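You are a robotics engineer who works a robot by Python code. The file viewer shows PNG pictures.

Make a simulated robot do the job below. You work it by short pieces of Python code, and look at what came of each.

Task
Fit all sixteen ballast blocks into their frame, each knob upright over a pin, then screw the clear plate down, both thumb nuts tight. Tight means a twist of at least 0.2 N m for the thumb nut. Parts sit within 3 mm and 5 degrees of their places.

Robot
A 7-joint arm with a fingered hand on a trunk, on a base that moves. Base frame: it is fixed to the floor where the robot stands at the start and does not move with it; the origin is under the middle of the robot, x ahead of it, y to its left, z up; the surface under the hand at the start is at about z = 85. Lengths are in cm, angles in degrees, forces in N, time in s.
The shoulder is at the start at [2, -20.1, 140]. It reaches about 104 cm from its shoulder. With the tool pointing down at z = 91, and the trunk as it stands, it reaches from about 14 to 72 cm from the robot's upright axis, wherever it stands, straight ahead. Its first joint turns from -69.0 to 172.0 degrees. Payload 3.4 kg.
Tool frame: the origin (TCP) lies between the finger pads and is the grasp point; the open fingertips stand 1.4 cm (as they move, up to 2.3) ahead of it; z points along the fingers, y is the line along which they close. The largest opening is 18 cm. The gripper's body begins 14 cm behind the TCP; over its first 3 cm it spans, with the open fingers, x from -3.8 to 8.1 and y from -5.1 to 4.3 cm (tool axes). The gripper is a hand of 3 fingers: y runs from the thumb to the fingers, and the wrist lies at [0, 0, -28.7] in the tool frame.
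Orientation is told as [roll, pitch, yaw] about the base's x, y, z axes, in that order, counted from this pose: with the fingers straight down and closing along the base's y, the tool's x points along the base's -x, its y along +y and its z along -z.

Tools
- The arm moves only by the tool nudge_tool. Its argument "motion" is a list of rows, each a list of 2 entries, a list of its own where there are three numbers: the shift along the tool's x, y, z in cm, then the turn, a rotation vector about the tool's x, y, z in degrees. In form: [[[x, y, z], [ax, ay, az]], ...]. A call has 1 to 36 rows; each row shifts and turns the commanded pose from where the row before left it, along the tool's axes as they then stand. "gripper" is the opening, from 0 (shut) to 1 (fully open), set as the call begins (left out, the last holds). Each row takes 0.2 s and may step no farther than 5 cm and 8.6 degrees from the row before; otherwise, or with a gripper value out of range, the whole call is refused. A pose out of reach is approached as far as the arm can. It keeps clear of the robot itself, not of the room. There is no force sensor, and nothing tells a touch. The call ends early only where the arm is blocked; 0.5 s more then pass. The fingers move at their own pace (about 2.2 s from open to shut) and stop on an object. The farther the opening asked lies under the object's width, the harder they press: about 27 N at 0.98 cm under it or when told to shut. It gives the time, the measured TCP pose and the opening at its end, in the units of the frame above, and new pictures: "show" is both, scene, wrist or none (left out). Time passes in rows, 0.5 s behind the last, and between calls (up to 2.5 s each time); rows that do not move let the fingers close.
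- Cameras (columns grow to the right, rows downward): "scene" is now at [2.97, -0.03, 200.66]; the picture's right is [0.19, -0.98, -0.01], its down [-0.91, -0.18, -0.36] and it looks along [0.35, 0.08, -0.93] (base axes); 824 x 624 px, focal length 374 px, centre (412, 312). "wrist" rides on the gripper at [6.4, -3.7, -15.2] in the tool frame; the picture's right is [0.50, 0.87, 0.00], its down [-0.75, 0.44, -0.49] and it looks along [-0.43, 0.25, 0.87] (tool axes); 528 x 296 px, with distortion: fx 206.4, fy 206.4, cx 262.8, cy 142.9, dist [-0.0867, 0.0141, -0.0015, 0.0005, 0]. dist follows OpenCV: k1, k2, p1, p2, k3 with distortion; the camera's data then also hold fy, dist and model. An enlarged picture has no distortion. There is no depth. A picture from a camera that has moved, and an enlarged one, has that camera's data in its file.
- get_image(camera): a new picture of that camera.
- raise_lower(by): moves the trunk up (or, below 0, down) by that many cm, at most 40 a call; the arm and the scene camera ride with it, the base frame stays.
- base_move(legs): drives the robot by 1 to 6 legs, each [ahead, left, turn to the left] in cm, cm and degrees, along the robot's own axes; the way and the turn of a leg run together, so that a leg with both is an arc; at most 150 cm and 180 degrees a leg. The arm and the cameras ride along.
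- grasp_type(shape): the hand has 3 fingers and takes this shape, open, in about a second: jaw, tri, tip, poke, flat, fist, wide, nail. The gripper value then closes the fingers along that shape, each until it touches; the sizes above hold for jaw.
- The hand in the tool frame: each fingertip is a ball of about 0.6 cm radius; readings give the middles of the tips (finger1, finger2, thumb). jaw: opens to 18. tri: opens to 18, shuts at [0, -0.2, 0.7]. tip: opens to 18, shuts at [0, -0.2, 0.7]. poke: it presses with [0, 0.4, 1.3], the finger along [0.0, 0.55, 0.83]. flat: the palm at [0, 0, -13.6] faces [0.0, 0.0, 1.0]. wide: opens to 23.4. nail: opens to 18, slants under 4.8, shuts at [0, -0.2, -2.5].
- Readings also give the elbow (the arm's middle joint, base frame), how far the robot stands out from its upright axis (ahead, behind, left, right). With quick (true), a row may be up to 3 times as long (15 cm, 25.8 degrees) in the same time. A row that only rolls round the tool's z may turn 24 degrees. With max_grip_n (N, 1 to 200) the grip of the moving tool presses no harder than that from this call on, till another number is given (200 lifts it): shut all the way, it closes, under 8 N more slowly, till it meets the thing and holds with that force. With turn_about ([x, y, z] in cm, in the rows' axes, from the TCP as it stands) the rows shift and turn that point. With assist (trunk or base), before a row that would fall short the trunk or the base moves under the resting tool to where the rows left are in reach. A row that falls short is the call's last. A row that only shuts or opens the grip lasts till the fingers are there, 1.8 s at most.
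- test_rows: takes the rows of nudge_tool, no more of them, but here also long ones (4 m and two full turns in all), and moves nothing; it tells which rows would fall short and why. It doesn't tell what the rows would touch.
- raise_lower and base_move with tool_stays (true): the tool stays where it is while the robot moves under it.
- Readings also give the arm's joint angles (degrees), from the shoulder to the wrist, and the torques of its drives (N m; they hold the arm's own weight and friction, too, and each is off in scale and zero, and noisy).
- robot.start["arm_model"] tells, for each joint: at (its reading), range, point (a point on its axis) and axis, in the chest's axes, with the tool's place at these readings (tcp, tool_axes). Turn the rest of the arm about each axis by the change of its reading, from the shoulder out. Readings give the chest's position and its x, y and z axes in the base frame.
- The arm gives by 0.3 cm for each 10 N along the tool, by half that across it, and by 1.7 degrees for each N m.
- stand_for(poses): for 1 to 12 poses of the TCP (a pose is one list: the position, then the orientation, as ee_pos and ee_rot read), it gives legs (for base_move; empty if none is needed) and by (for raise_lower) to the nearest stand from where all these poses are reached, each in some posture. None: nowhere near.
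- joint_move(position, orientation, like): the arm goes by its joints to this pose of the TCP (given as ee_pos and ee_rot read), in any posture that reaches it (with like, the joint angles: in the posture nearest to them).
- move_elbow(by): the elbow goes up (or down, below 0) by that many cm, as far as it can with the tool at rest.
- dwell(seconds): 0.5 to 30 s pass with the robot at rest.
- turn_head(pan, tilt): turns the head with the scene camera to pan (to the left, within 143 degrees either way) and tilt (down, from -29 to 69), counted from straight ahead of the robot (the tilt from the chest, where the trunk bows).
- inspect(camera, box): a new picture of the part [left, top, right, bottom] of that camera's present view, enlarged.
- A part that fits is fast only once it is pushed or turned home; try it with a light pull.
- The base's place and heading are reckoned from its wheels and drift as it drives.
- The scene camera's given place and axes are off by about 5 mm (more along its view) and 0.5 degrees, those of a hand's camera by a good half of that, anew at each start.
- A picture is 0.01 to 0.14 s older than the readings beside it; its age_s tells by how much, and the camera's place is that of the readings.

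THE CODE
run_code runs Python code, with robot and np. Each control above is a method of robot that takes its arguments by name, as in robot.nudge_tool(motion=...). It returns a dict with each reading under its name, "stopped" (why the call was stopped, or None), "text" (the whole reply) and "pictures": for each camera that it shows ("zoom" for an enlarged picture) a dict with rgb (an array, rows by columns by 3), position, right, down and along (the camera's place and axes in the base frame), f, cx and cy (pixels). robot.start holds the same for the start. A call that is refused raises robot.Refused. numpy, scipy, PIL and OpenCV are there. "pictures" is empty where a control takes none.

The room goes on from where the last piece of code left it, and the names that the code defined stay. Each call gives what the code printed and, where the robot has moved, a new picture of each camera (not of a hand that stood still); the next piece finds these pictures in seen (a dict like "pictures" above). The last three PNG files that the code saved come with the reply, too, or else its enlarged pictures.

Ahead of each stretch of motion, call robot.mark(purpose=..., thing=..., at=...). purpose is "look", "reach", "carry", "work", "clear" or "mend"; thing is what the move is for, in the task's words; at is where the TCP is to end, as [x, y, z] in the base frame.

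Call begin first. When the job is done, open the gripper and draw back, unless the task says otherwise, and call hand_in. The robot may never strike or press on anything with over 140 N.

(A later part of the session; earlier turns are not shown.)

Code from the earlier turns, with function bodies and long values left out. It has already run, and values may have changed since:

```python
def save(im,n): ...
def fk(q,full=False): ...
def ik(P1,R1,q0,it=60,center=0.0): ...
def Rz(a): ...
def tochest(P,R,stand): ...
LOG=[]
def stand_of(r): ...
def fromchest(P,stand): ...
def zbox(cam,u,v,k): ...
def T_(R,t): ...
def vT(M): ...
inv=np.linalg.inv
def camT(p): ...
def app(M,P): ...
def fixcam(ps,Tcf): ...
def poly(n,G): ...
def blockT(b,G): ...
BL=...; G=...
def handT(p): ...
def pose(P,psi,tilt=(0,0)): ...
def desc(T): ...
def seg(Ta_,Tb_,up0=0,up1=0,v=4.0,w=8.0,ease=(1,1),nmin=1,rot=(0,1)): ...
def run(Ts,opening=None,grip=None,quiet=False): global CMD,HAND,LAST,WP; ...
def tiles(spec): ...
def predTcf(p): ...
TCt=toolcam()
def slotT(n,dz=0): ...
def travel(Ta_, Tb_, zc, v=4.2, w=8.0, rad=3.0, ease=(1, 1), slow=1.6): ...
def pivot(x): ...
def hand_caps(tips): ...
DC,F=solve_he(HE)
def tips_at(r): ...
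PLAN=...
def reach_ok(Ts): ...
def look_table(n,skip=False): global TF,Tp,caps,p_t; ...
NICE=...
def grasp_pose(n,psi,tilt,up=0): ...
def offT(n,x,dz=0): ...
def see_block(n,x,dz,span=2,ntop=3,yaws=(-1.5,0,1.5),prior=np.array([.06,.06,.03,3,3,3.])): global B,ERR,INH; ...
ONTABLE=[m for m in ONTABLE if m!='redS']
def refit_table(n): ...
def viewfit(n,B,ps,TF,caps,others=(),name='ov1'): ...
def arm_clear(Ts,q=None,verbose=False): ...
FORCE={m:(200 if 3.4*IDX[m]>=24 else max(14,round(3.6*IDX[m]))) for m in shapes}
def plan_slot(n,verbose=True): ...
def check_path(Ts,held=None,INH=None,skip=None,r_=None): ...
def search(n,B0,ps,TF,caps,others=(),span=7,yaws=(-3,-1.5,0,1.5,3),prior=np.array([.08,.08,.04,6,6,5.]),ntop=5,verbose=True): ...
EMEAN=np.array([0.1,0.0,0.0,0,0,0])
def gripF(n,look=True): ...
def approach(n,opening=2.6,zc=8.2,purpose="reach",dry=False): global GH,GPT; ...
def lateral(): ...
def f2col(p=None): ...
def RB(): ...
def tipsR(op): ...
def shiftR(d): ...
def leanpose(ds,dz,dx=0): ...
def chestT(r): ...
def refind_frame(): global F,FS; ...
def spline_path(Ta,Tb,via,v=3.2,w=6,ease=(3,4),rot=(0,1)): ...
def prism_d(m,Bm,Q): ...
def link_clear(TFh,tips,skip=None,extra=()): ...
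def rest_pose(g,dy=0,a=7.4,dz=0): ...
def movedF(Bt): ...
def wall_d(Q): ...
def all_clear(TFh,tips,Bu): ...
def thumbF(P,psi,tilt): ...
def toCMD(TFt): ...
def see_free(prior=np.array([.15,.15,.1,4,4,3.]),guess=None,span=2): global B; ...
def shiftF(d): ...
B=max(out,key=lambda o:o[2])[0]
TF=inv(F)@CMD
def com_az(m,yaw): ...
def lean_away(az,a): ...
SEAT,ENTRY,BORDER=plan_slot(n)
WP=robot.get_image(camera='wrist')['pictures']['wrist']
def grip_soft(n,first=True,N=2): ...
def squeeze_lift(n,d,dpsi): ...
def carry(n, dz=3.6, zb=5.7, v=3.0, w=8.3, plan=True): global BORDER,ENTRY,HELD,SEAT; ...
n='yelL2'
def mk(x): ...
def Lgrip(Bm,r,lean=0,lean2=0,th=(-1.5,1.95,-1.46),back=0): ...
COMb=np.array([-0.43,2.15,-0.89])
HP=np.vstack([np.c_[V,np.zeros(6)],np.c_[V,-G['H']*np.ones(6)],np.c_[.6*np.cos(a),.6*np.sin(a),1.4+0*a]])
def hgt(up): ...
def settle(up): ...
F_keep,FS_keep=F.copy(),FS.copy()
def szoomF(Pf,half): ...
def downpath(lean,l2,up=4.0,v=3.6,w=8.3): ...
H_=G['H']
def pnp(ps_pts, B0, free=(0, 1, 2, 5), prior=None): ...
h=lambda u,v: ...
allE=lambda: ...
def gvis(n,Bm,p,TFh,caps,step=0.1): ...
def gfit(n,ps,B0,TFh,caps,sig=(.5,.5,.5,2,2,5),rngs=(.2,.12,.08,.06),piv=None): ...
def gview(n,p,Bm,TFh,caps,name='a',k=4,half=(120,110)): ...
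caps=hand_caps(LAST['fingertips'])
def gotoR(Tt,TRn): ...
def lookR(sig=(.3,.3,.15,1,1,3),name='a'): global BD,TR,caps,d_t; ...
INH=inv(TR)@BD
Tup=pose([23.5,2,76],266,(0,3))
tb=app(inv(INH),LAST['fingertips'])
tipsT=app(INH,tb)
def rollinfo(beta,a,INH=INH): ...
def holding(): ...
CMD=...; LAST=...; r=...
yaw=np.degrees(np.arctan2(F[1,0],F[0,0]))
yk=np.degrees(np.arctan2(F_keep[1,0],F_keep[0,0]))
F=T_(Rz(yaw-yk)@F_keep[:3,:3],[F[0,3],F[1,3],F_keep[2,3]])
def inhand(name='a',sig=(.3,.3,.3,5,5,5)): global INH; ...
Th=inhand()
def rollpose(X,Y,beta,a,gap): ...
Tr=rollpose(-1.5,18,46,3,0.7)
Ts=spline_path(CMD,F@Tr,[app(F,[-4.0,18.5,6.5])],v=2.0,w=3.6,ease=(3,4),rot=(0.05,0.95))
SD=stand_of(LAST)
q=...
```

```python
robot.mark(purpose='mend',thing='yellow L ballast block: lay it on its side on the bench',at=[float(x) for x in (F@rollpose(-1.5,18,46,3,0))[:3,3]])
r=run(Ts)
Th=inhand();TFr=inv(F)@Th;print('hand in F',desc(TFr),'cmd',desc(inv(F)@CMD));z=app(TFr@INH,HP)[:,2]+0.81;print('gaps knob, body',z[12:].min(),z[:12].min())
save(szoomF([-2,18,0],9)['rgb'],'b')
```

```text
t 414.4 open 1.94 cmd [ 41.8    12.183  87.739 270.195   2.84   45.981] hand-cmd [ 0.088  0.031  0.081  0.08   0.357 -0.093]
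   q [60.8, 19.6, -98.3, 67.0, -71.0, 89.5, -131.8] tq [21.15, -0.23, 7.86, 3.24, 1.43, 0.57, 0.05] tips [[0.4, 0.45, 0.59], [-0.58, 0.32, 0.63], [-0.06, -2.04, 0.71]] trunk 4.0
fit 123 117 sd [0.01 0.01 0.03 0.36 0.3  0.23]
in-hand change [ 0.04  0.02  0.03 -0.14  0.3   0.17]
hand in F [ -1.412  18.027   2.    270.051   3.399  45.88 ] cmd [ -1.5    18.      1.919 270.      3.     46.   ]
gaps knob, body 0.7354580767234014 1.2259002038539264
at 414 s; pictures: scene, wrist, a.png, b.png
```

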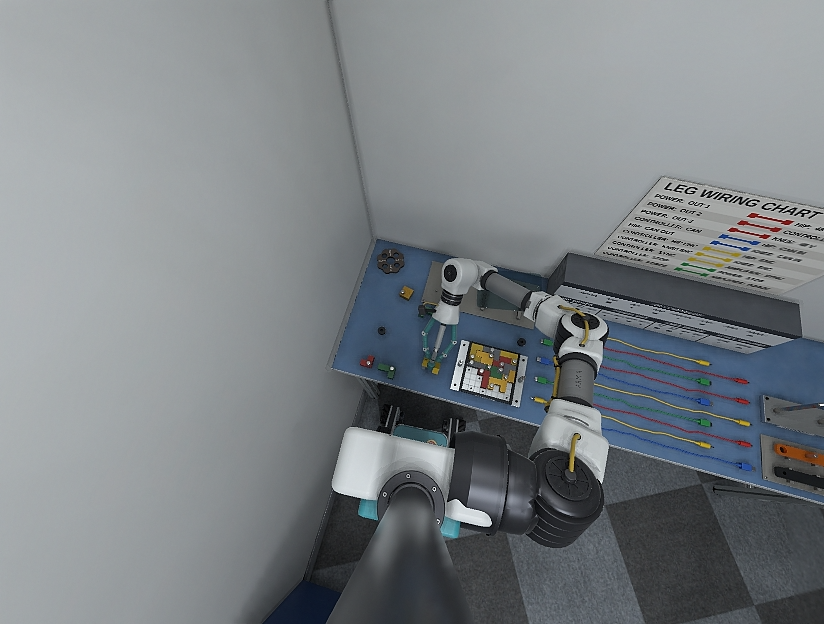

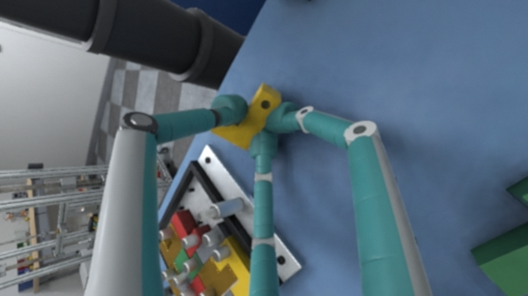

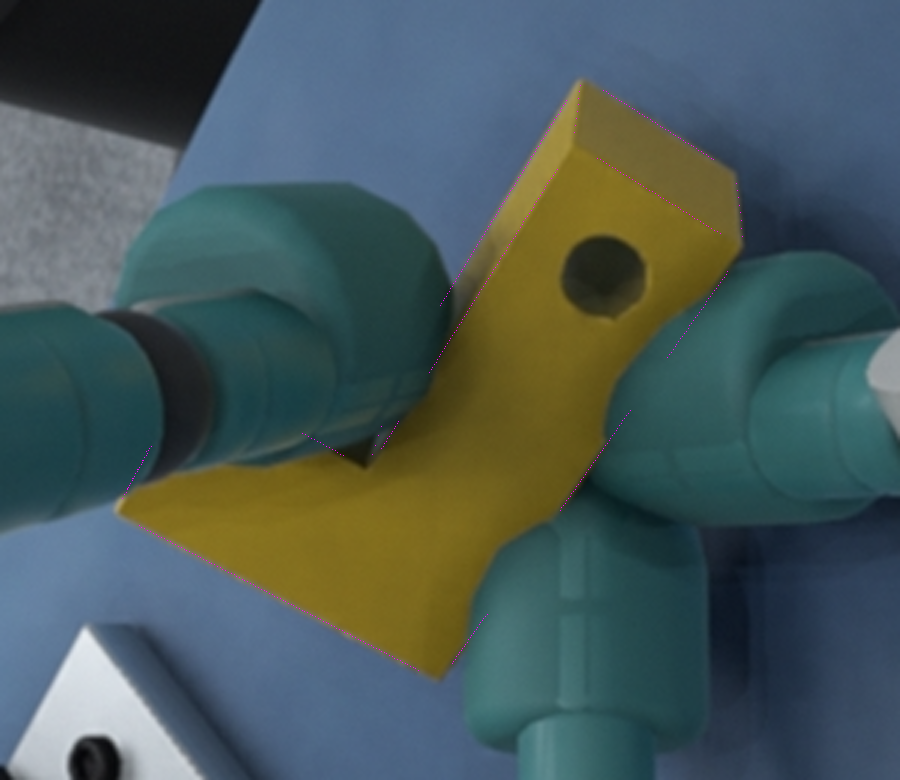

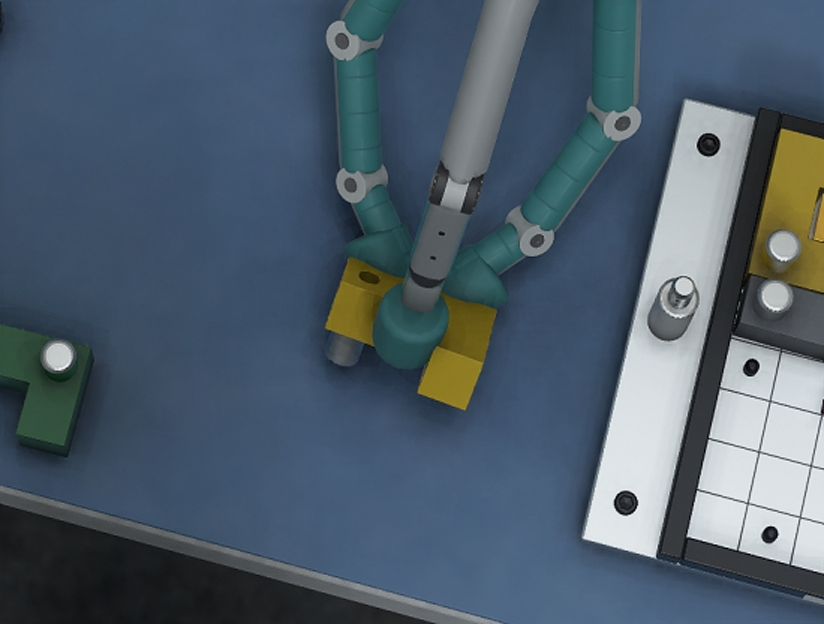

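```python
r=run(seg(CMD,shiftF([0,0,-0.85]),v=0.5),quiet=True)
Brel=inv(F)@handT(WP)@INH
robot.mark(purpose='clear',thing='yellow L ballast block',at=[float(x) for x in app(F,[3,18,5])])
r=run([CMD],opening=3.6,grip=7,quiet=True);print(r['fingertips'])
a=desc(inv(F)@CMD);Te=F@pose([a[0]+3.6,a[1],a[2]+4.2],270,(0,30))
Ts=spline_path(CMD,Te,[app(F,a[:3]+[1.6,0,0.7])],v=1.3,w=4,ease=(3,2),rot=(0.3,1));print(len(Ts))
r=run(Ts)
zs=szoomF([-2,18,0],12);save(zs['rgb'],'b')
```

```text
[[2.06, 1.2, 0.69], [-1.98, 1.12, 0.63], [0.0, -2.5, 0.67]]
7
t 418.8 open 3.75 cmd [ 45.398  12.195  91.091 270.194  -0.105  29.971] hand-cmd [-0.199 -0.112 -0.033  0.189  0.245  0.194]
   q [69.5, 22.6, -99.8, 80.7, -79.4, 83.7, -120.1] tq [21.72, 0.56, 8.19, 2.38, 0.92, 0.03, 0.07] tips [[2.1, 1.28, 0.68], [-2.08, 1.24, 0.67], [0.0, -2.5, 0.67]] trunk 4.0
at 419 s; pictures: scene, wrist, b.png
```

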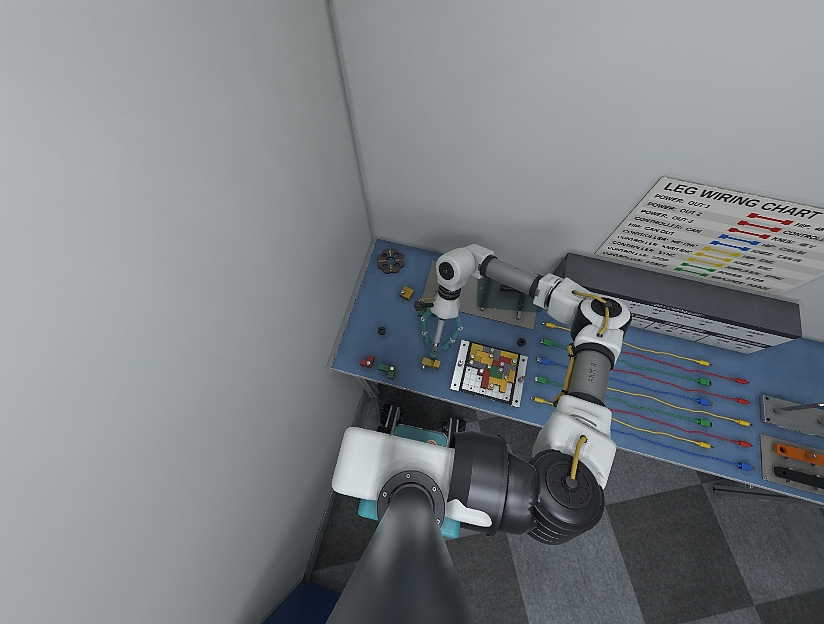

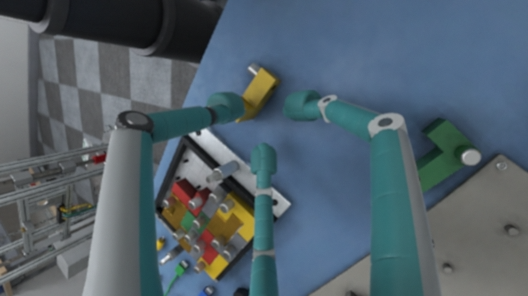

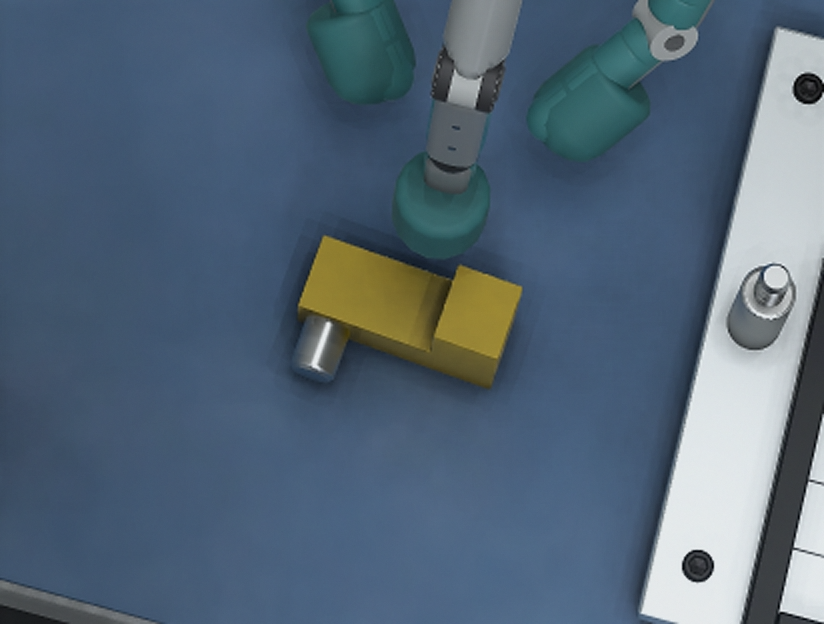

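```python
Rs=np.array([[0,0,-1],[0,-1,0],[-1,0,0.]]);B0=T_(Rs,[-3,20,-0.81+0.852])
L=[((-2.652,2.748,-H_),(459,266)),((-2.652,4.452,-H_),(521,286)),((-2.652,4.452,0),(499,358)),((-2.652,2.748,0),(436,338)),((-.852,-.852,-H_),(323,236)),((-.852,-.852,0),(301,306))]
BS,s=pnp([(zs,L)],B0,free=(0,1,5));print(s.x,s.fun.round(1));BS=gfit(n,[zs],BS,None,None,(.3,.3,.01,.1,.1,3))
print('foot top corners',app(BS,[[-2.652,2.748,0],[-2.652,4.452,0],[-2.652,4.452,-H_]]),'com',app(BS,COMb),'push dir',-BS[:3,2])
gview(n,zs,BS,None,None,k=2,half=(200,150))
print(PLAN[n])
```

```text
[-0.072 -0.11  -4.198] [ 0.2 -1.1  2.1  0.7  0.1  0.5 -1.1 -1.6  0.7  0.7 -2.   0.8]
fit 253 187 sd [0.   0.   0.01 0.1  0.09 0.14]
foot top corners [[-3.111 17.251  2.695]
 [-3.253 15.553  2.693]
 [-1.302 15.391  2.691]] com [-2.177 17.776  0.473] push dir [ 0.997 -0.083 -0.001]
(188, (np.float64(7.96), np.float64(0.8)))
at 419 s; pictures: a.png
```

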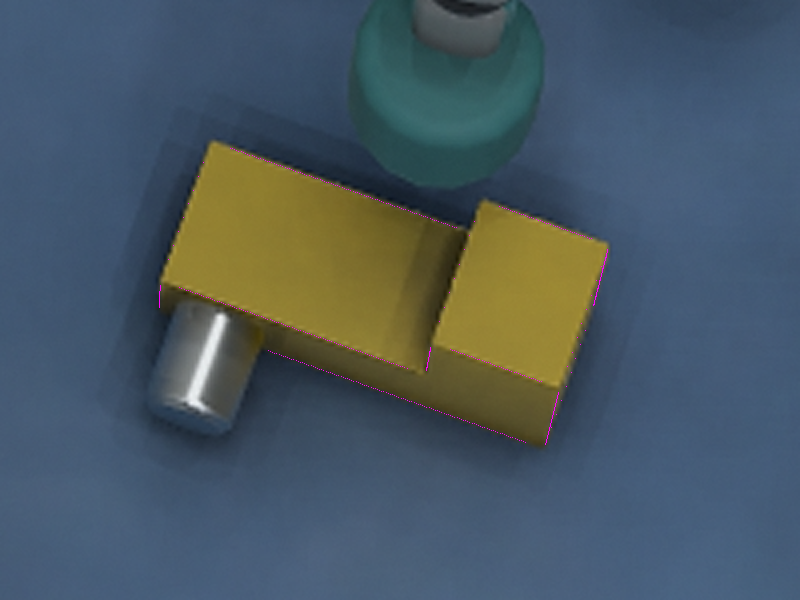

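```python
d=-BS[:3,2];d[2]=0;d/=np.linalg.norm(d);pv=app(BS,[0.852,3.25,-H_]);print(pv)
op=7.0;psi=np.degrees(np.arctan2(d[1],d[0]))+30
def f1pose(Pf):
    T=pose([0,0,0],psi);T[:3,3]=Pf-T[:3,:3]@tipsR(op)[0];return F@T
def arc(t,back=0): c,s_=np.cos(np.radians(t)),np.sin(np.radians(t));x,z=-2.62-back,2.9;return pv+d*(x*c+z*s_)+[0,0,-x*s_+z*c]
T0_=f1pose(arc(0,0.7)+[0,0,2.4]);T1_=f1pose(arc(0,0.55));print(desc(inv(F)@T0_),desc(inv(F)@CMD))
Ts=spline_path(CMD,T0_,[app(F,[1.0,17.4,6.2])],v=2,w=8.5,ease=(2,1))+seg(T0_,T1_,v=0.9,ease=(0,1));print(len(Ts),arm_clear(Ts))
Tpush=[f1pose(arc(0,0.15))]+[f1pose(arc(t)) for t in (4,11,19,27,35,42,48,52)]
BL[n]=np.array([-0.05,19.7,175.]);c,w=check_path(Ts+Tpush,skip=n);print(c,w)
if reach_ok(Ts):
    robot.mark(purpose='mend',thing='yellow L ballast block: tip it upright',at=[float(x) for x in Tpush[-1][:3,3]])
    r=run(Ts,opening=op)
    print('f1 in block',app(inv(BS)@inv(F)@handT(WP),r['fingertips']))
    zs=szoomF([-2,18,0],9);save(zs['rgb'],'b')
```

```text
[-1.205 16.594 -0.811]
[-0.368 16.524  5.189 25.247  0.     0.   ] [  2.1    18.      5.269 270.     -0.     30.   ]
34 (np.float64(26.0), np.float64(11.2), array([  71.,   28., -103.,  111., -115.,   76.,  157.]))
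   path: 43 rows; clearance block 9.00  fingers 3.12 post@42 left wall 20.1 back wall 21.1
3.117821840092695 20.143390825775654
t 426.0 open 7.02 cmd [43.086 10.699 88.609 25.442 -0.003 -0.029] hand-cmd [ 0.129 -0.112 -0.134 -0.124 -0.071  0.128]
   q [70.5, 27.2, -102.9, 110.5, -114.7, 76.7, 156.9] tq [17.5, 0.18, 8.01, 3.33, 0.7, -0.17, 0.0] tips [[3.63, 2.11, 0.61], [-3.62, 2.06, 0.69], [0.01, -4.2, 0.71]] trunk 4.0
f1 in block [[-2.01   3.327  1.117]
 [-1.912 -0.241 -5.194]
 [-1.912  6.995 -5.165]]
at 426 s; pictures: scene, wrist, b.png
```

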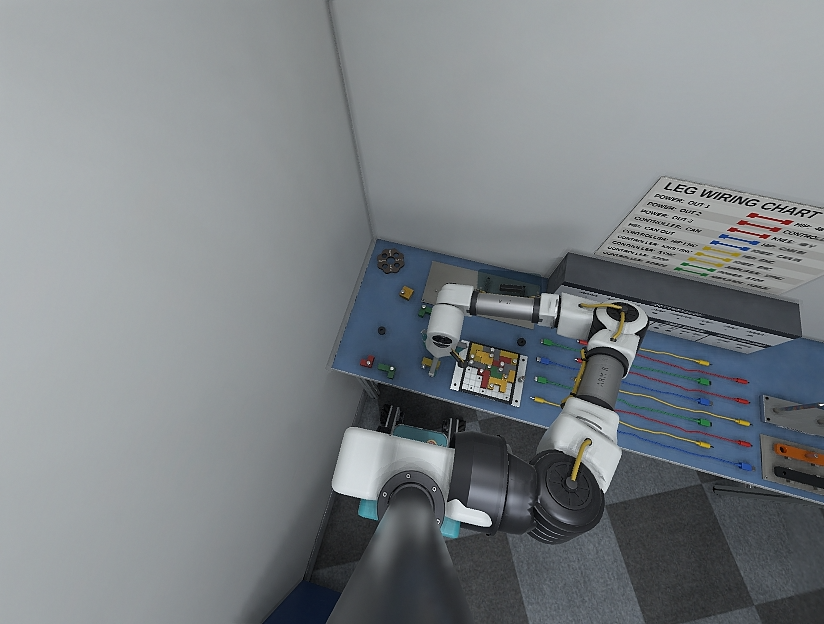

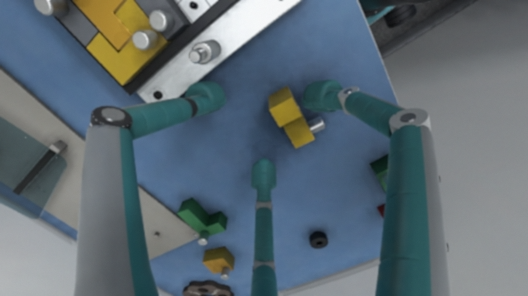

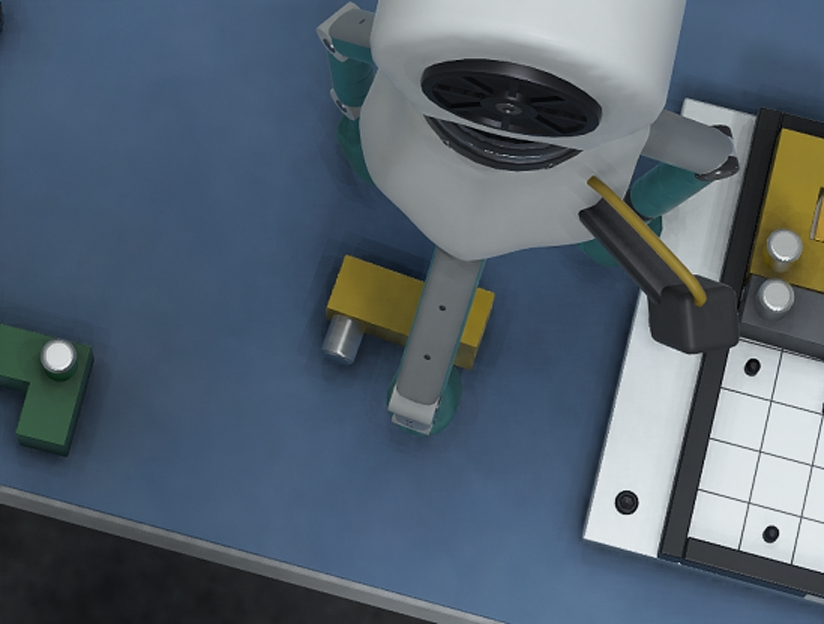

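```python
r=run(Tpush)
zs=szoomF([0,18,0],9);save(zs['rgb'],'b')
```

```text
t 428.3 open 7.02 cmd [46.916 10.393 89.561 25.442 -0.003 -0.029] hand-cmd [-0.002 -0.169 -0.151 -0.188 -0.063  0.197]
   q [72.3, 28.1, -101.9, 106.1, -111.3, 75.7, 151.0] tq [19.03, -0.06, 8.17, 2.58, 0.87, -0.06, 0.03] tips [[3.61, 1.94, 0.76], [-3.62, 2.06, 0.69], [0.01, -4.2, 0.71]] trunk 4.0
at 428 s; pictures: scene, wrist, b.png
```

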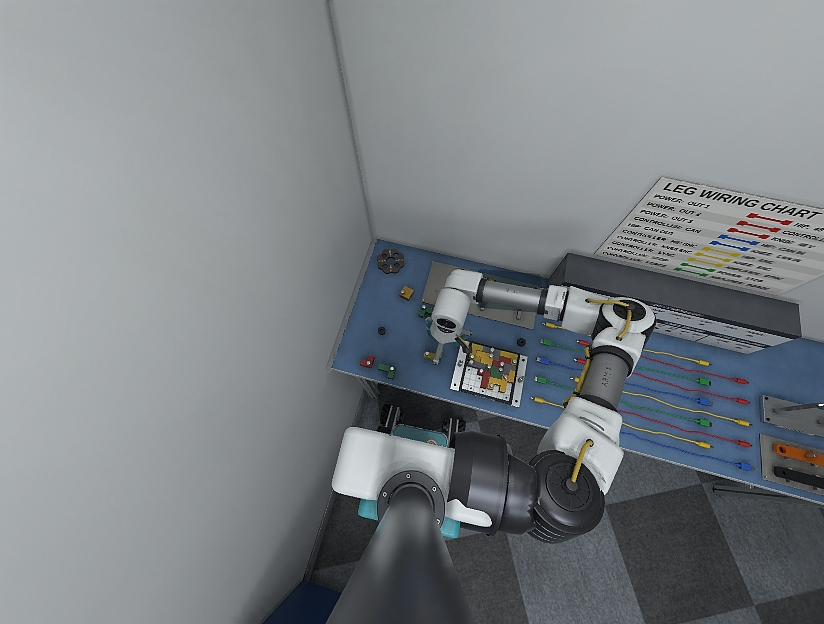

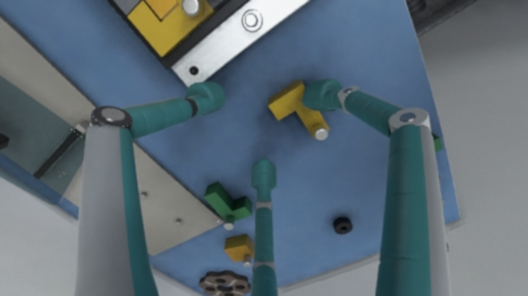

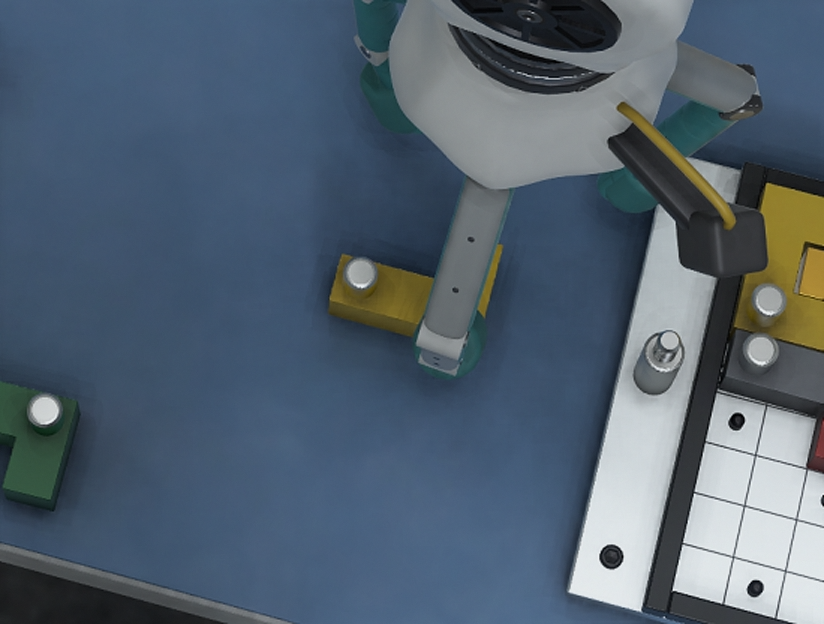

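```python
HELD=False
Bq=gfit(n,[zs],blockT(np.array([0.0,19.8,176.]),G),inv(F)@handT(WP),hand_caps(LAST['fingertips']),(.5,.5,.01,.1,.1,5),rngs=(.5,.3,.15,.08,.06))
BL[n]=np.array([*Bq[:2,3],np.degrees(np.arctan2(Bq[1,0],Bq[0,0]))%360]);print(BL[n]);ONTABLE.append(n)
look_table(n);refit_table(n);print(BL[n],com_az(n,BL[n][2]))
az=com_az(n,BL[n][2])[0]
for psi in (8,12,16):
    tl=lean_away(270+psi,12);GPT=np.array([0.01,-0.2,0.71]);GH=0.89
    T=F@grasp_pose(n,psi,tl,0);Ts=travel(CMD,T,F[2,3]+4.8,rad=1);INHg=inv(inv(F)@T)@blockT(BL[n],G);Tp_=F@offT(n,SEAT,0)@inv(INHg)
    Ts2=seg(T,Tp_,up0=4,up1=4);print(psi,tl,reach_ok(Ts+Ts2),arm_clear(Ts),arm_clear(Ts+Ts2)[2],desc(Tp_)[3:],link_clear(inv(F)@Tp_,[np.array(t)+[0,-0.15,0] for t in tips_at(1.25)],skip=n),link_clear(inv(F)@Tp_,tips_at(1.76),skip=n))
```

```text
fit 118 114 sd [0.01 0.01 0.01 0.1  0.1  0.31]
[  0.21   19.97  179.776]
n 260 med 0.31 inl 0.74
   seen minus read [ 0.101  0.095  0.025  0.123 -0.009 -0.034] seen minus cmd [ 0.102 -0.072 -0.126 -0.077 -0.065  0.209]
   block vs map [-0.012  0.    -0.     0.001 -0.    -0.22 ] (216, np.int64(188))
[  0.222  19.97  179.556] (np.float64(280.68838500461965), np.float64(2.2993083006667643))
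8 (np.float64(-11.88), np.float64(-1.67)) True (np.float64(17.7), np.float64(21.2), array([  70.,   13., -103.,  100., -113.,   89.,  178.])) [  72.   42. -111.  127. -122.   85.  179.] [  8.637 -11.864  -1.831] [(1.6, 2.62), (0.14, 1.58), (0.81, 0.56)] [(2.05, 3.21), (0.1, 1.93), (0.85, 0.44)]
12 (np.float64(-11.74), np.float64(-2.49)) True (np.float64(17.7), np.float64(21.2), array([  70.,   13., -104.,  100., -114.,   88.,  175.])) [  72.   41. -112.  128. -123.   85.  176.] [ 12.637 -11.715  -2.649] [(1.63, 2.6), (0.14, 1.66), (0.77, 0.47)] [(2.1, 3.19), (0.14, 2.03), (0.79, 0.33)]
16 (np.float64(-11.54), np.float64(-3.31)) True (np.float64(17.7), np.float64(21.3), array([  71.,   13., -104.,  101., -115.,   88.,  172.])) [  73.   41. -113.  129. -124.   85.  173.] [ 16.637 -11.506  -3.467] [(1.65, 2.57), (0.14, 1.74), (0.72, 0.39)] [(2.14, 3.16), (0.18, 2.14), (0.74, 0.23)]
at 428 s; pictures: scene, wrist, ov2.png
```

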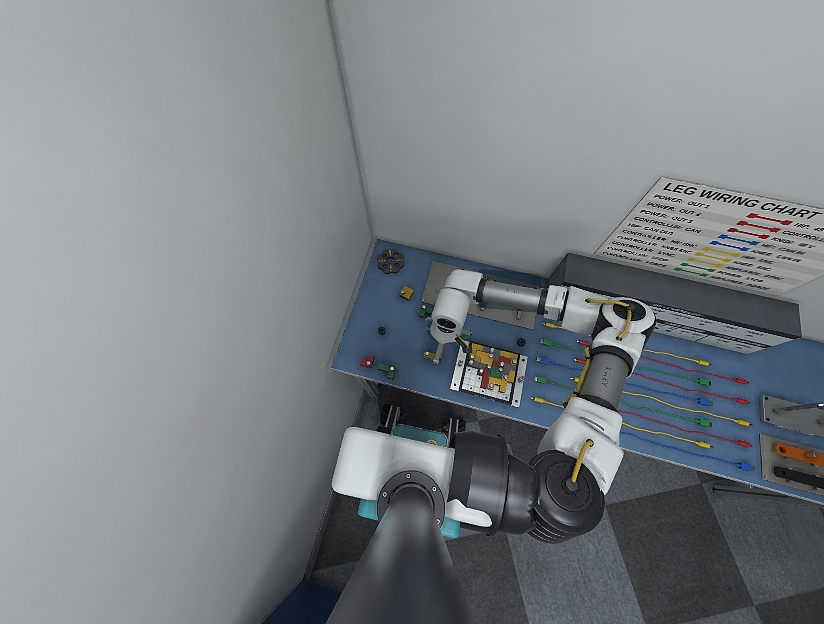

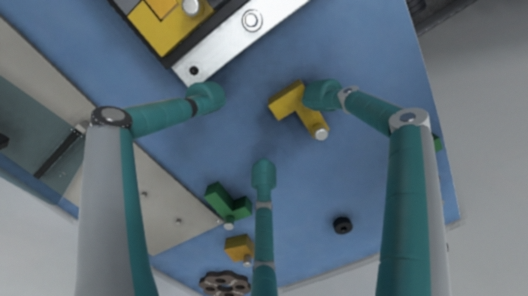

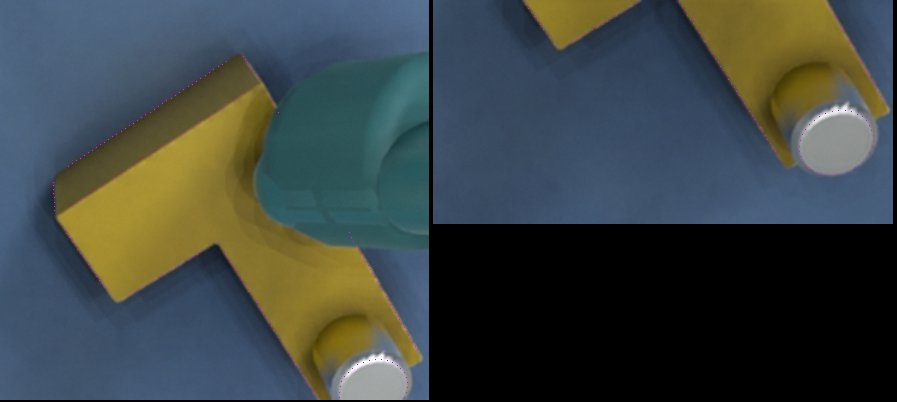

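```python
PLAN[n]=(7,lean_away(281,12));FORCE[n]=16
approach(n,zc=4.9,purpose='reach')
PLAN[n]=(11,lean_away(281,12));GPT=np.array([0.01,-0.2,0.71]);GH=0.90
print(LAST['elbow'],LAST["joints allow a turn about the tool's z of"])
```

```text
path: 5 rows; clearance block 9.00  fingers 4.23 post@2 left wall 18.6 back wall 28.3
   arm (np.float64(17.8), np.float64(21.2), array([  71.,   13., -102.,  101., -113.,   90.,  180.]))
t 429.8 open 2.69 cmd [ 43.487  14.451  89.61    7.192 -11.776  -2.358] hand-cmd [ 0.03  -0.077 -0.01  -0.221  0.026  0.345]
   q [57.7, 14.7, -87.3, 101.8, -124.0, 102.5, 172.8] tq [17.29, -2.52, 7.63, 4.38, 0.75, 0.22, 0.13] tips [[1.63, 0.93, 0.68], [-1.73, 0.99, 0.72], [-0.11, -1.83, 0.65]] trunk 4.0
n 170 med 0.29 inl 0.82
   seen minus read [ 0.127 -0.005  0.014  0.225  0.02  -0.016] seen minus cmd [ 0.16  -0.081  0.004 -0.012  0.068  0.37 ]
   block vs map [-0.    -0.002  0.    -0.    -0.001  0.009] (178, np.int64(156))
[46.02, -14.91, 119.51] [10.0, -350.0]
at 430 s; pictures: scene, wrist, ov2.png
```

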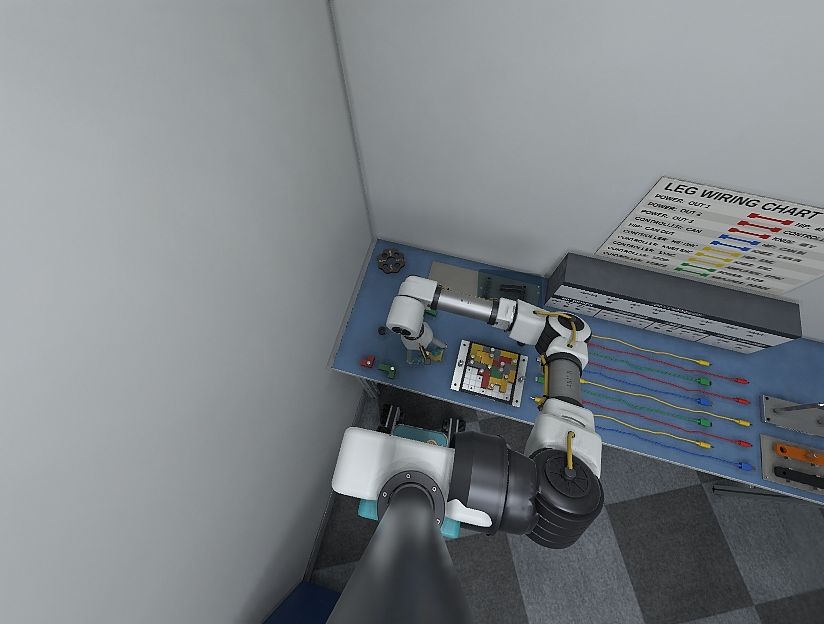

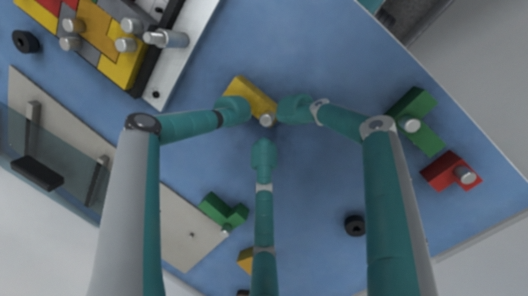

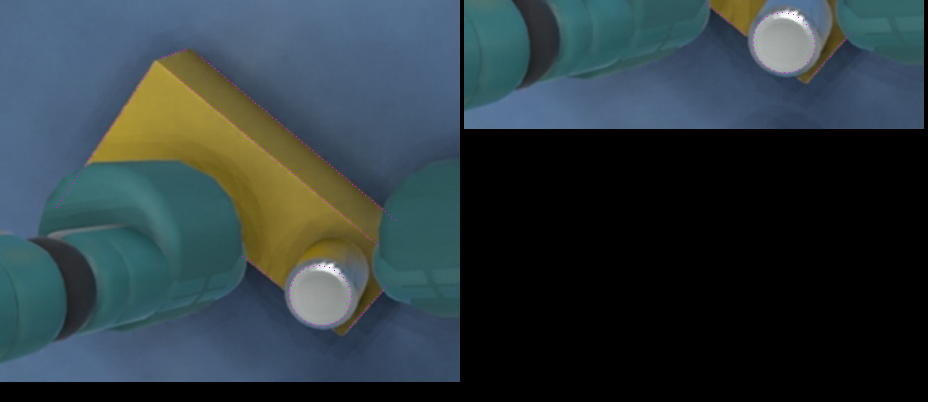

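```python
PLAN[n]=(12,lean_away(281,12));GH=0.87
ok=grip_soft(n);print(ok,f2col(),LAST['joint angles'])
```

```text
knob in tool [0.174 0.178 1.78 ]
n 167 med 0.19 inl 0.98
   seen minus read [ 0.189  0.009 -0.018  0.153  0.009 -0.021] seen minus cmd [ 0.164 -0.129 -0.021  0.13   0.198  0.277]
   block vs map [ 0.005  0.005 -0.    -0.004 -0.001  0.173] (197, np.int64(191))
   knob in tool [ 0.031 -0.106  0.664]
n 168 med 0.12 inl 0.96
   seen minus read [ 0.177 -0.003 -0.071  0.277  0.011 -0.046] seen minus cmd [ 0.148 -0.078 -0.072  0.235  0.166  0.325]
   block vs map [ 0.001  0.003  0.    -0.004 -0.001  0.045] (200, np.int64(191))
   knob in tool [ 0.011 -0.247  0.662]
   2 N: t 432.6 open 1.24 [[0.71, 0.56, 0.71], [-0.83, 0.55, 0.72], [0.0, -1.39, 0.65]]
numpy/_core/fromnumeric.py:3860: RuntimeWarning: Mean of empty slice.
  return _methods._mean(a, axis=axis, dtype=dtype,
numpy/_core/_methods.py:144: RuntimeWarning: invalid value encountered in scalar divide
  ret = ret.dtype.type(ret / rcount)
code25:22: RuntimeWarning: Mean of empty slice.
  if verbose: print('n',nd,'med',np.round(np.median(abs(f)),2),'inl',np.round((abs(f)<0.7).mean(),2))
n 0 med nan inl nan
   seen minus read [0. 0. 0. 0. 0. 0.] seen minus cmd [-0.029 -0.074 -0.001 -0.048  0.165  0.375]
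   wide fit 140 126
   moved by grip [ 0.126  0.063  0.016  0.142 -0.157 -0.838] grip point in tool [-0.03  -0.309  0.731] cage 138.64
   cage0 [ 87. 139. 134.] tips over top [0.713 0.705 1.17 ] tip distances [1.131 1.162 1.042]
False 264.0 [57.6, 14.4, -89.0, 101.2, -124.7, 100.9, 168.3]
at 433 s; pictures: scene, wrist, ov2.png, ov1.png
```

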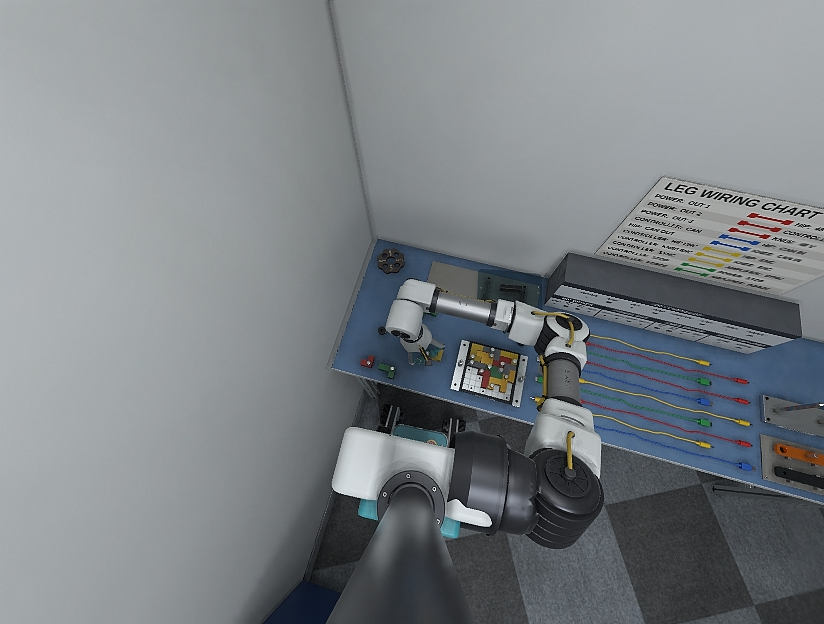

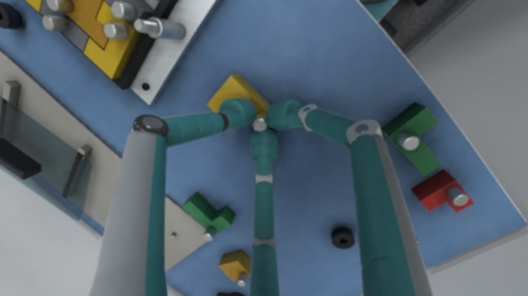

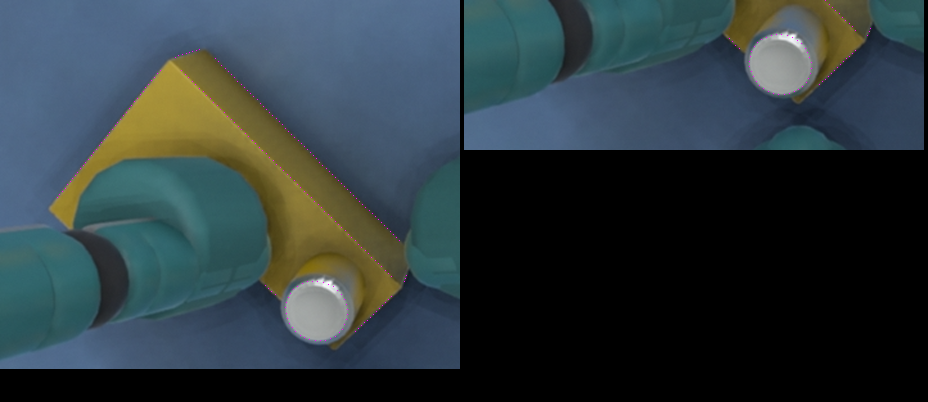

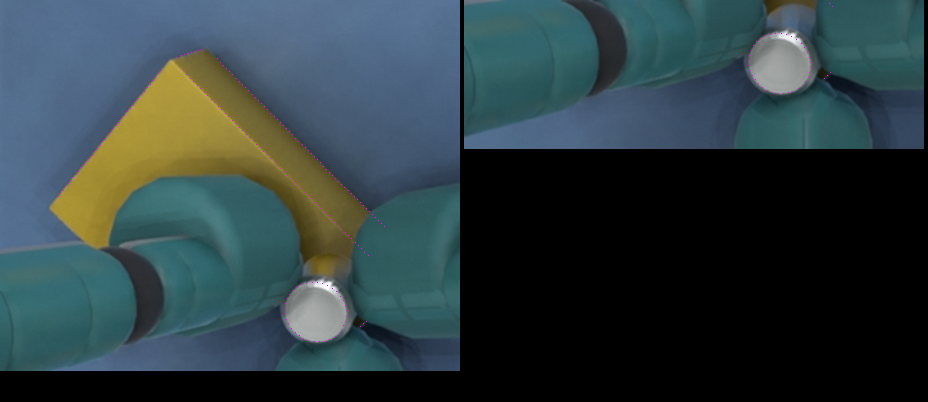

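```python
import warnings;warnings.filterwarnings('ignore')
print(gripF(n),lateral(),f2col())
```

```text
t 433.4 16 N: open 1.09 [[0.61, 0.38, 0.72], [-0.74, 0.4, 0.65], [-0.07, -1.3, 0.77]]
n 0 med nan inl nan
   seen minus read [0. 0. 0. 0. 0. 0.] seen minus cmd [-0.046 -0.063 -0.023 -0.051  0.205  0.4  ]
   wide fit 127 119
   moved by grip [ 0.112  0.058  0.014  0.099 -0.126 -0.995] grip point in tool [-0.059 -0.325  0.714] cage 137.18
   cage0 [ 85. 143. 132.] tips over top [0.721 0.784 1.015]
True [-0.02 -0.02  0.07] 264.0
at 433 s; pictures: scene, wrist, ov1.png
```

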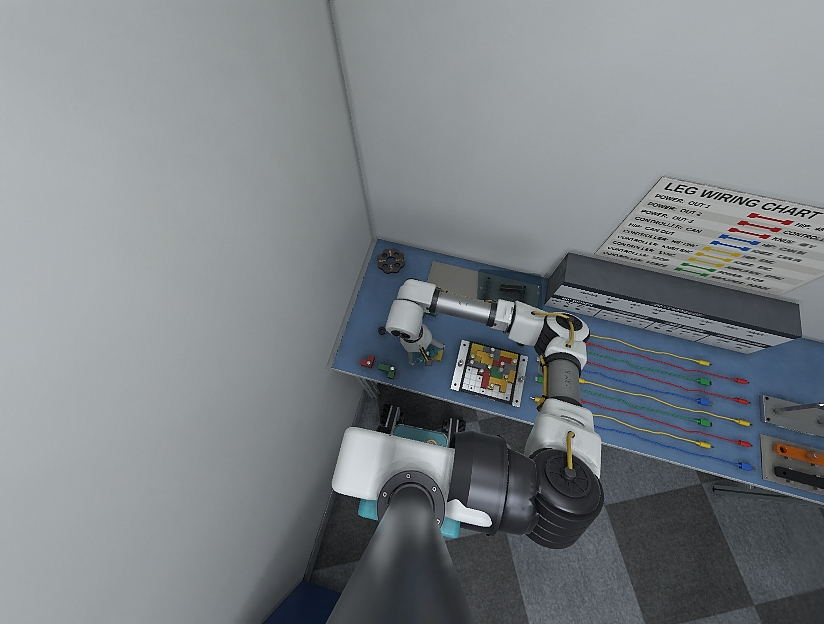

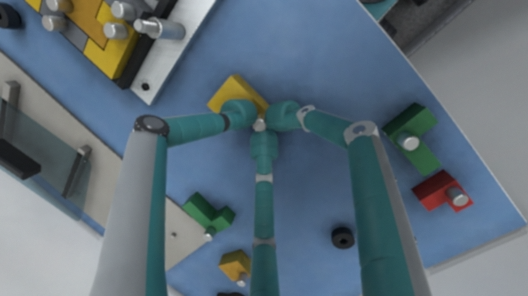

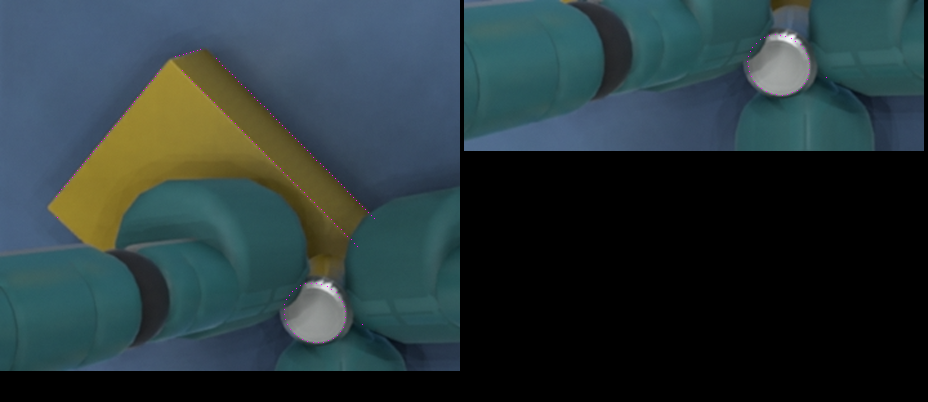

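```python
INH0=INH.copy();HELD=True
robot.mark(purpose="carry",thing=NICE[n]+" ballast block",at=[float(x) for x in (F@slotT(n)@inv(INH))[:3,3]])
r=run(seg(CMD,shiftF([0,0,0.9]),v=0.5,ease=(1,0)),quiet=True);print(r['time_s'],r['opening'],r['fingertips'],lateral())
def hangF(prior=np.array([.15,.15,.06,6,6,5.]),span=4,yaws=(-3,0,3)):
    global B,INH,TF,caps,p_t
    p_t=tiles([(264,100,4),(264,150,4)]);T0=predTcf(WP);fixcam(p_t,T0);TF=inv(T0)@TCt;caps=hand_caps(LAST['fingertips'])
    B=search(n,TF@INH,p_t,TF,caps,span=span,yaws=yaws,prior=prior,ntop=2);INH=inv(TF)@B;V=poly(n,G);zs=app(B,np.c_[V,V[:,0]*0-G['H']])[:,2]+0.81
    print('t',p_t[0].get('time_s'),'grip point',app(INH,[0,0,GH]),'tilt',np.degrees(B[:2,2]),'turn in hand',vT(inv(INH0)@INH)[3:],'over bench',zs.min().round(2),zs.max().round(2),f2col());viewfit(n,B,p_t,TF,caps)
hangF()
```

```text
434.6 1.1 [[0.61, 0.38, 0.72], [-0.74, 0.4, 0.65], [-0.07, -1.3, 0.77]] [-0.02 -0.02  0.07]
     fit [ 0.013  0.011  0.02  -1.195  0.464  0.433] 125 109 100
t None grip point [-0.043 -0.337  0.696] tilt [-0.381 -1.211] turn in hand [-1.195  0.464  0.433] over bench 0.92 1.04 264.5
at 435 s; pictures: scene, wrist, ov1.png
```

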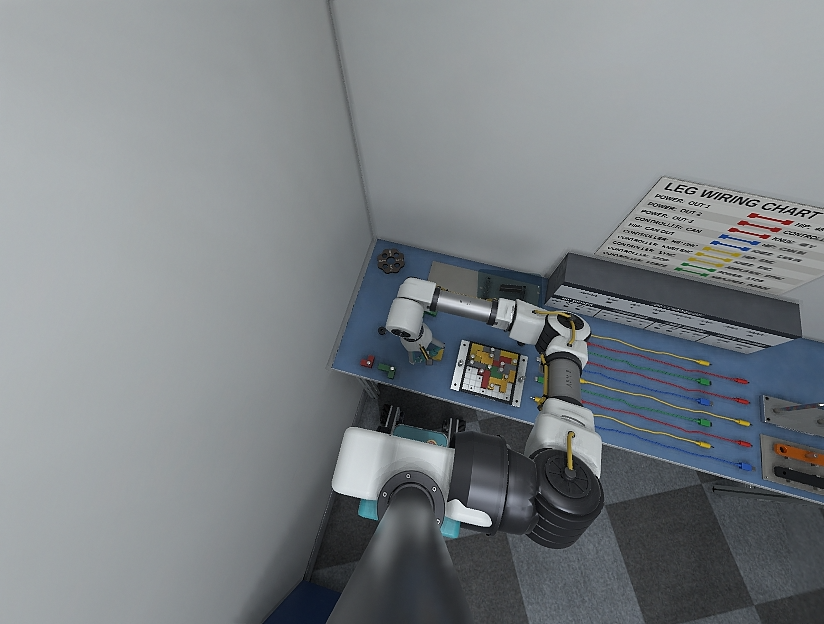

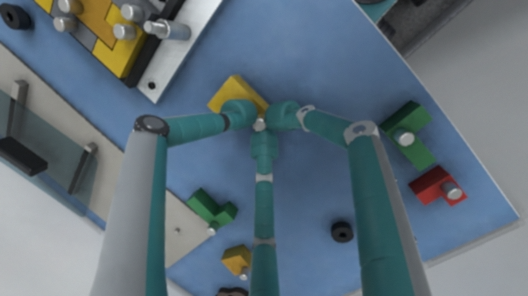

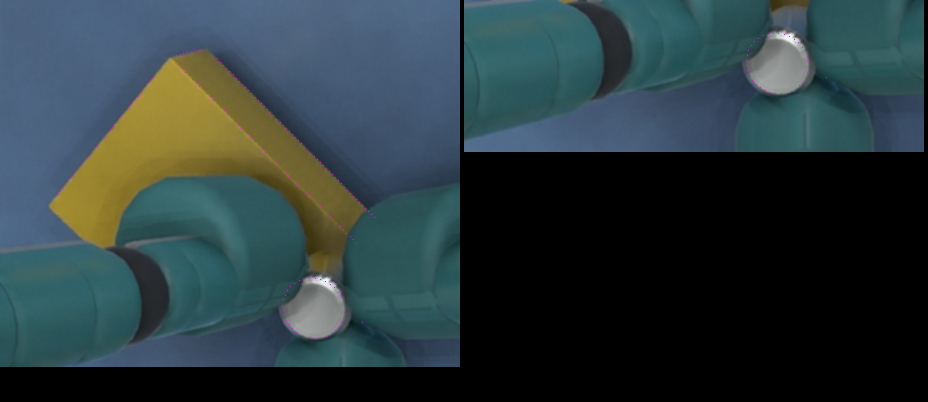

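```python
hangF()
```

```text
fit [ 0.005  0.001  0.015 -0.119  0.026  0.036] 123 112 106
     fit [-0.037  0.072 -0.016 -1.985 -0.416  0.177] 139 120 107
t None grip point [-0.064 -0.41   0.729] tilt [ 0.012 -3.199] turn in hand [-3.177  0.043  0.623] over bench 0.75 1.05 264.5
at 435 s; pictures: ov1.png
```

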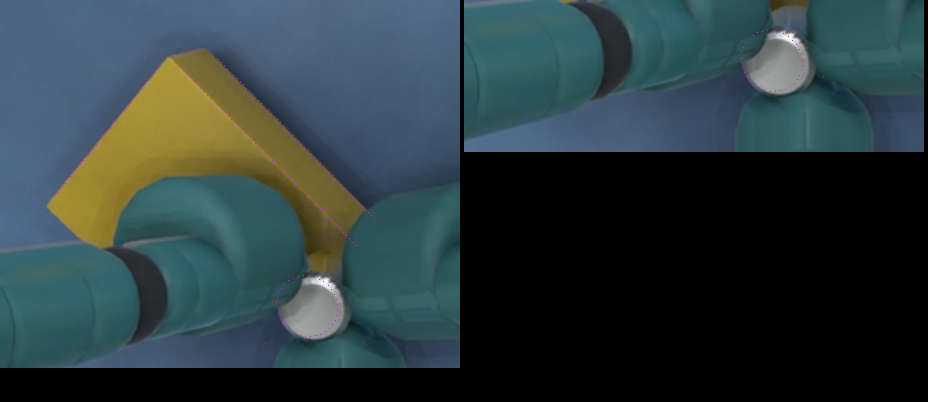

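```python
INH=INH0@pivot(np.array([0.013,0.011,0.02,-1.195,0.464,0.433]));B=TF@INH;print(app(INH,[0,0,GH]))
SEAT,ENTRY,BORDER=plan_slot(n)
EOFF=np.array([0.05,0.0,0.0]);EMEAN=np.array([0.08,0.0,0,0,0,0]) if len(EMEAN)==6 else EMEAN
def carry_via(n,via,dz=3.6,v=2.6,w=7,rot=(0.1,0.85)):
    # via: places of the knob (frame X, Y, underside z)
    global HELD
    HELD=True;Tt=F@T_(np.eye(3),-EOFF)@offT(n,ENTRY,dz)@inv(INH);k=app(INH,[0,0,GH]);Kk=T_(np.eye(3),k)
    Ts=[T@inv(Kk) for T in spline_path(CMD@Kk,Tt@Kk,[app(F,[x,y,z+G['H']+GH]) for x,y,z in via],v=v,w=w,ease=(3,3.5),rot=rot)]
    c,w_=check_path(Ts,n,INH);print('   to',desc(Ts[-1]),arm_clear(Ts));return Ts,c,w_
Ts,c,w_=carry_via(n,[(-2.4,18.6,2.6),(-5.3,13,3.9),(-6.4,6,3.9)])
for T in Ts: print(app(inv(F)@T@INH,[0,0,-H_]).round(2),end=' ')
def do_carry(n,Ts,dz):
    global HELD
    if n in ONTABLE: ONTABLE.remove(n)
    robot.mark(purpose="carry",thing=NICE[n]+" ballast block",at=[float(x) for x in (F@slotT(n)@inv(INH))[:3,3]])
    run(Ts)
    if LAST['opening']<0.4: print('EMPTY HAND');HELD=False;return False
    see_block(n,ENTRY,dz,span=4,ntop=4,yaws=(-3,0,3),prior=np.array([.08,.08,.04,4,4,4.]));print('   grip point',app(INH,[0,0,GH]),'turn in hand',vT(inv(INH0)@INH)[3:],lateral(),f2col());return True
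if c>0.2 and reach_ok(Ts): do_carry(n,Ts,3.6)
```

```text
[-0.044 -0.337  0.696]
   seat [-0.    -0.025  0.   ] ({'redL': 0.06, 'goldU': 0.05}, 0.09) entry [-0.25  -0.075  0.5  ] ({'redL': 0.31, 'goldU': 0.09}, -0.17)
   path: 12 rows; clearance block 0.34 goldU@11 fingers 2.97 goldU@11 left wall 18.5 back wall 32.2
   to [ 36.609  -4.547  92.85   13.492 -12.68   -2.266] (np.float64(18.3), np.float64(24.5), array([  58.,   46.,  -91.,  132., -124.,  100.,  168.]))
[-0.34 19.82  0.69] [-1.39 19.36  1.75] [-2.88 18.07  2.96] [-4.06 16.15  3.57] [-4.96 14.01  3.84] [-5.61 11.77  3.95] [-6.05  9.47  3.98] [-6.31  7.15  3.94] [-6.46  4.82  3.84] [-6.54  2.82  3.73] [-6.58  1.49  3.64] [-6.6   0.83  3.6 ] t 437.6 open 0.0 cmd [ 36.609  -4.547  92.85   13.492 -12.68   -2.266] hand-cmd [-0.147 -0.099 -0.078 -0.072  0.176  0.13 ]
   q [53.3, 44.3, -85.1, 132.1, -125.8, 104.4, 166.5] tq [13.29, 3.26, 6.25, 4.33, 0.74, 0.21, 0.11] tips [[0.33, 0.25, 0.68], [-0.4, 0.13, 0.72], [-0.01, -0.5, 0.59]] trunk 4.0
EMPTY HAND
at 438 s; pictures: scene, wrist
```

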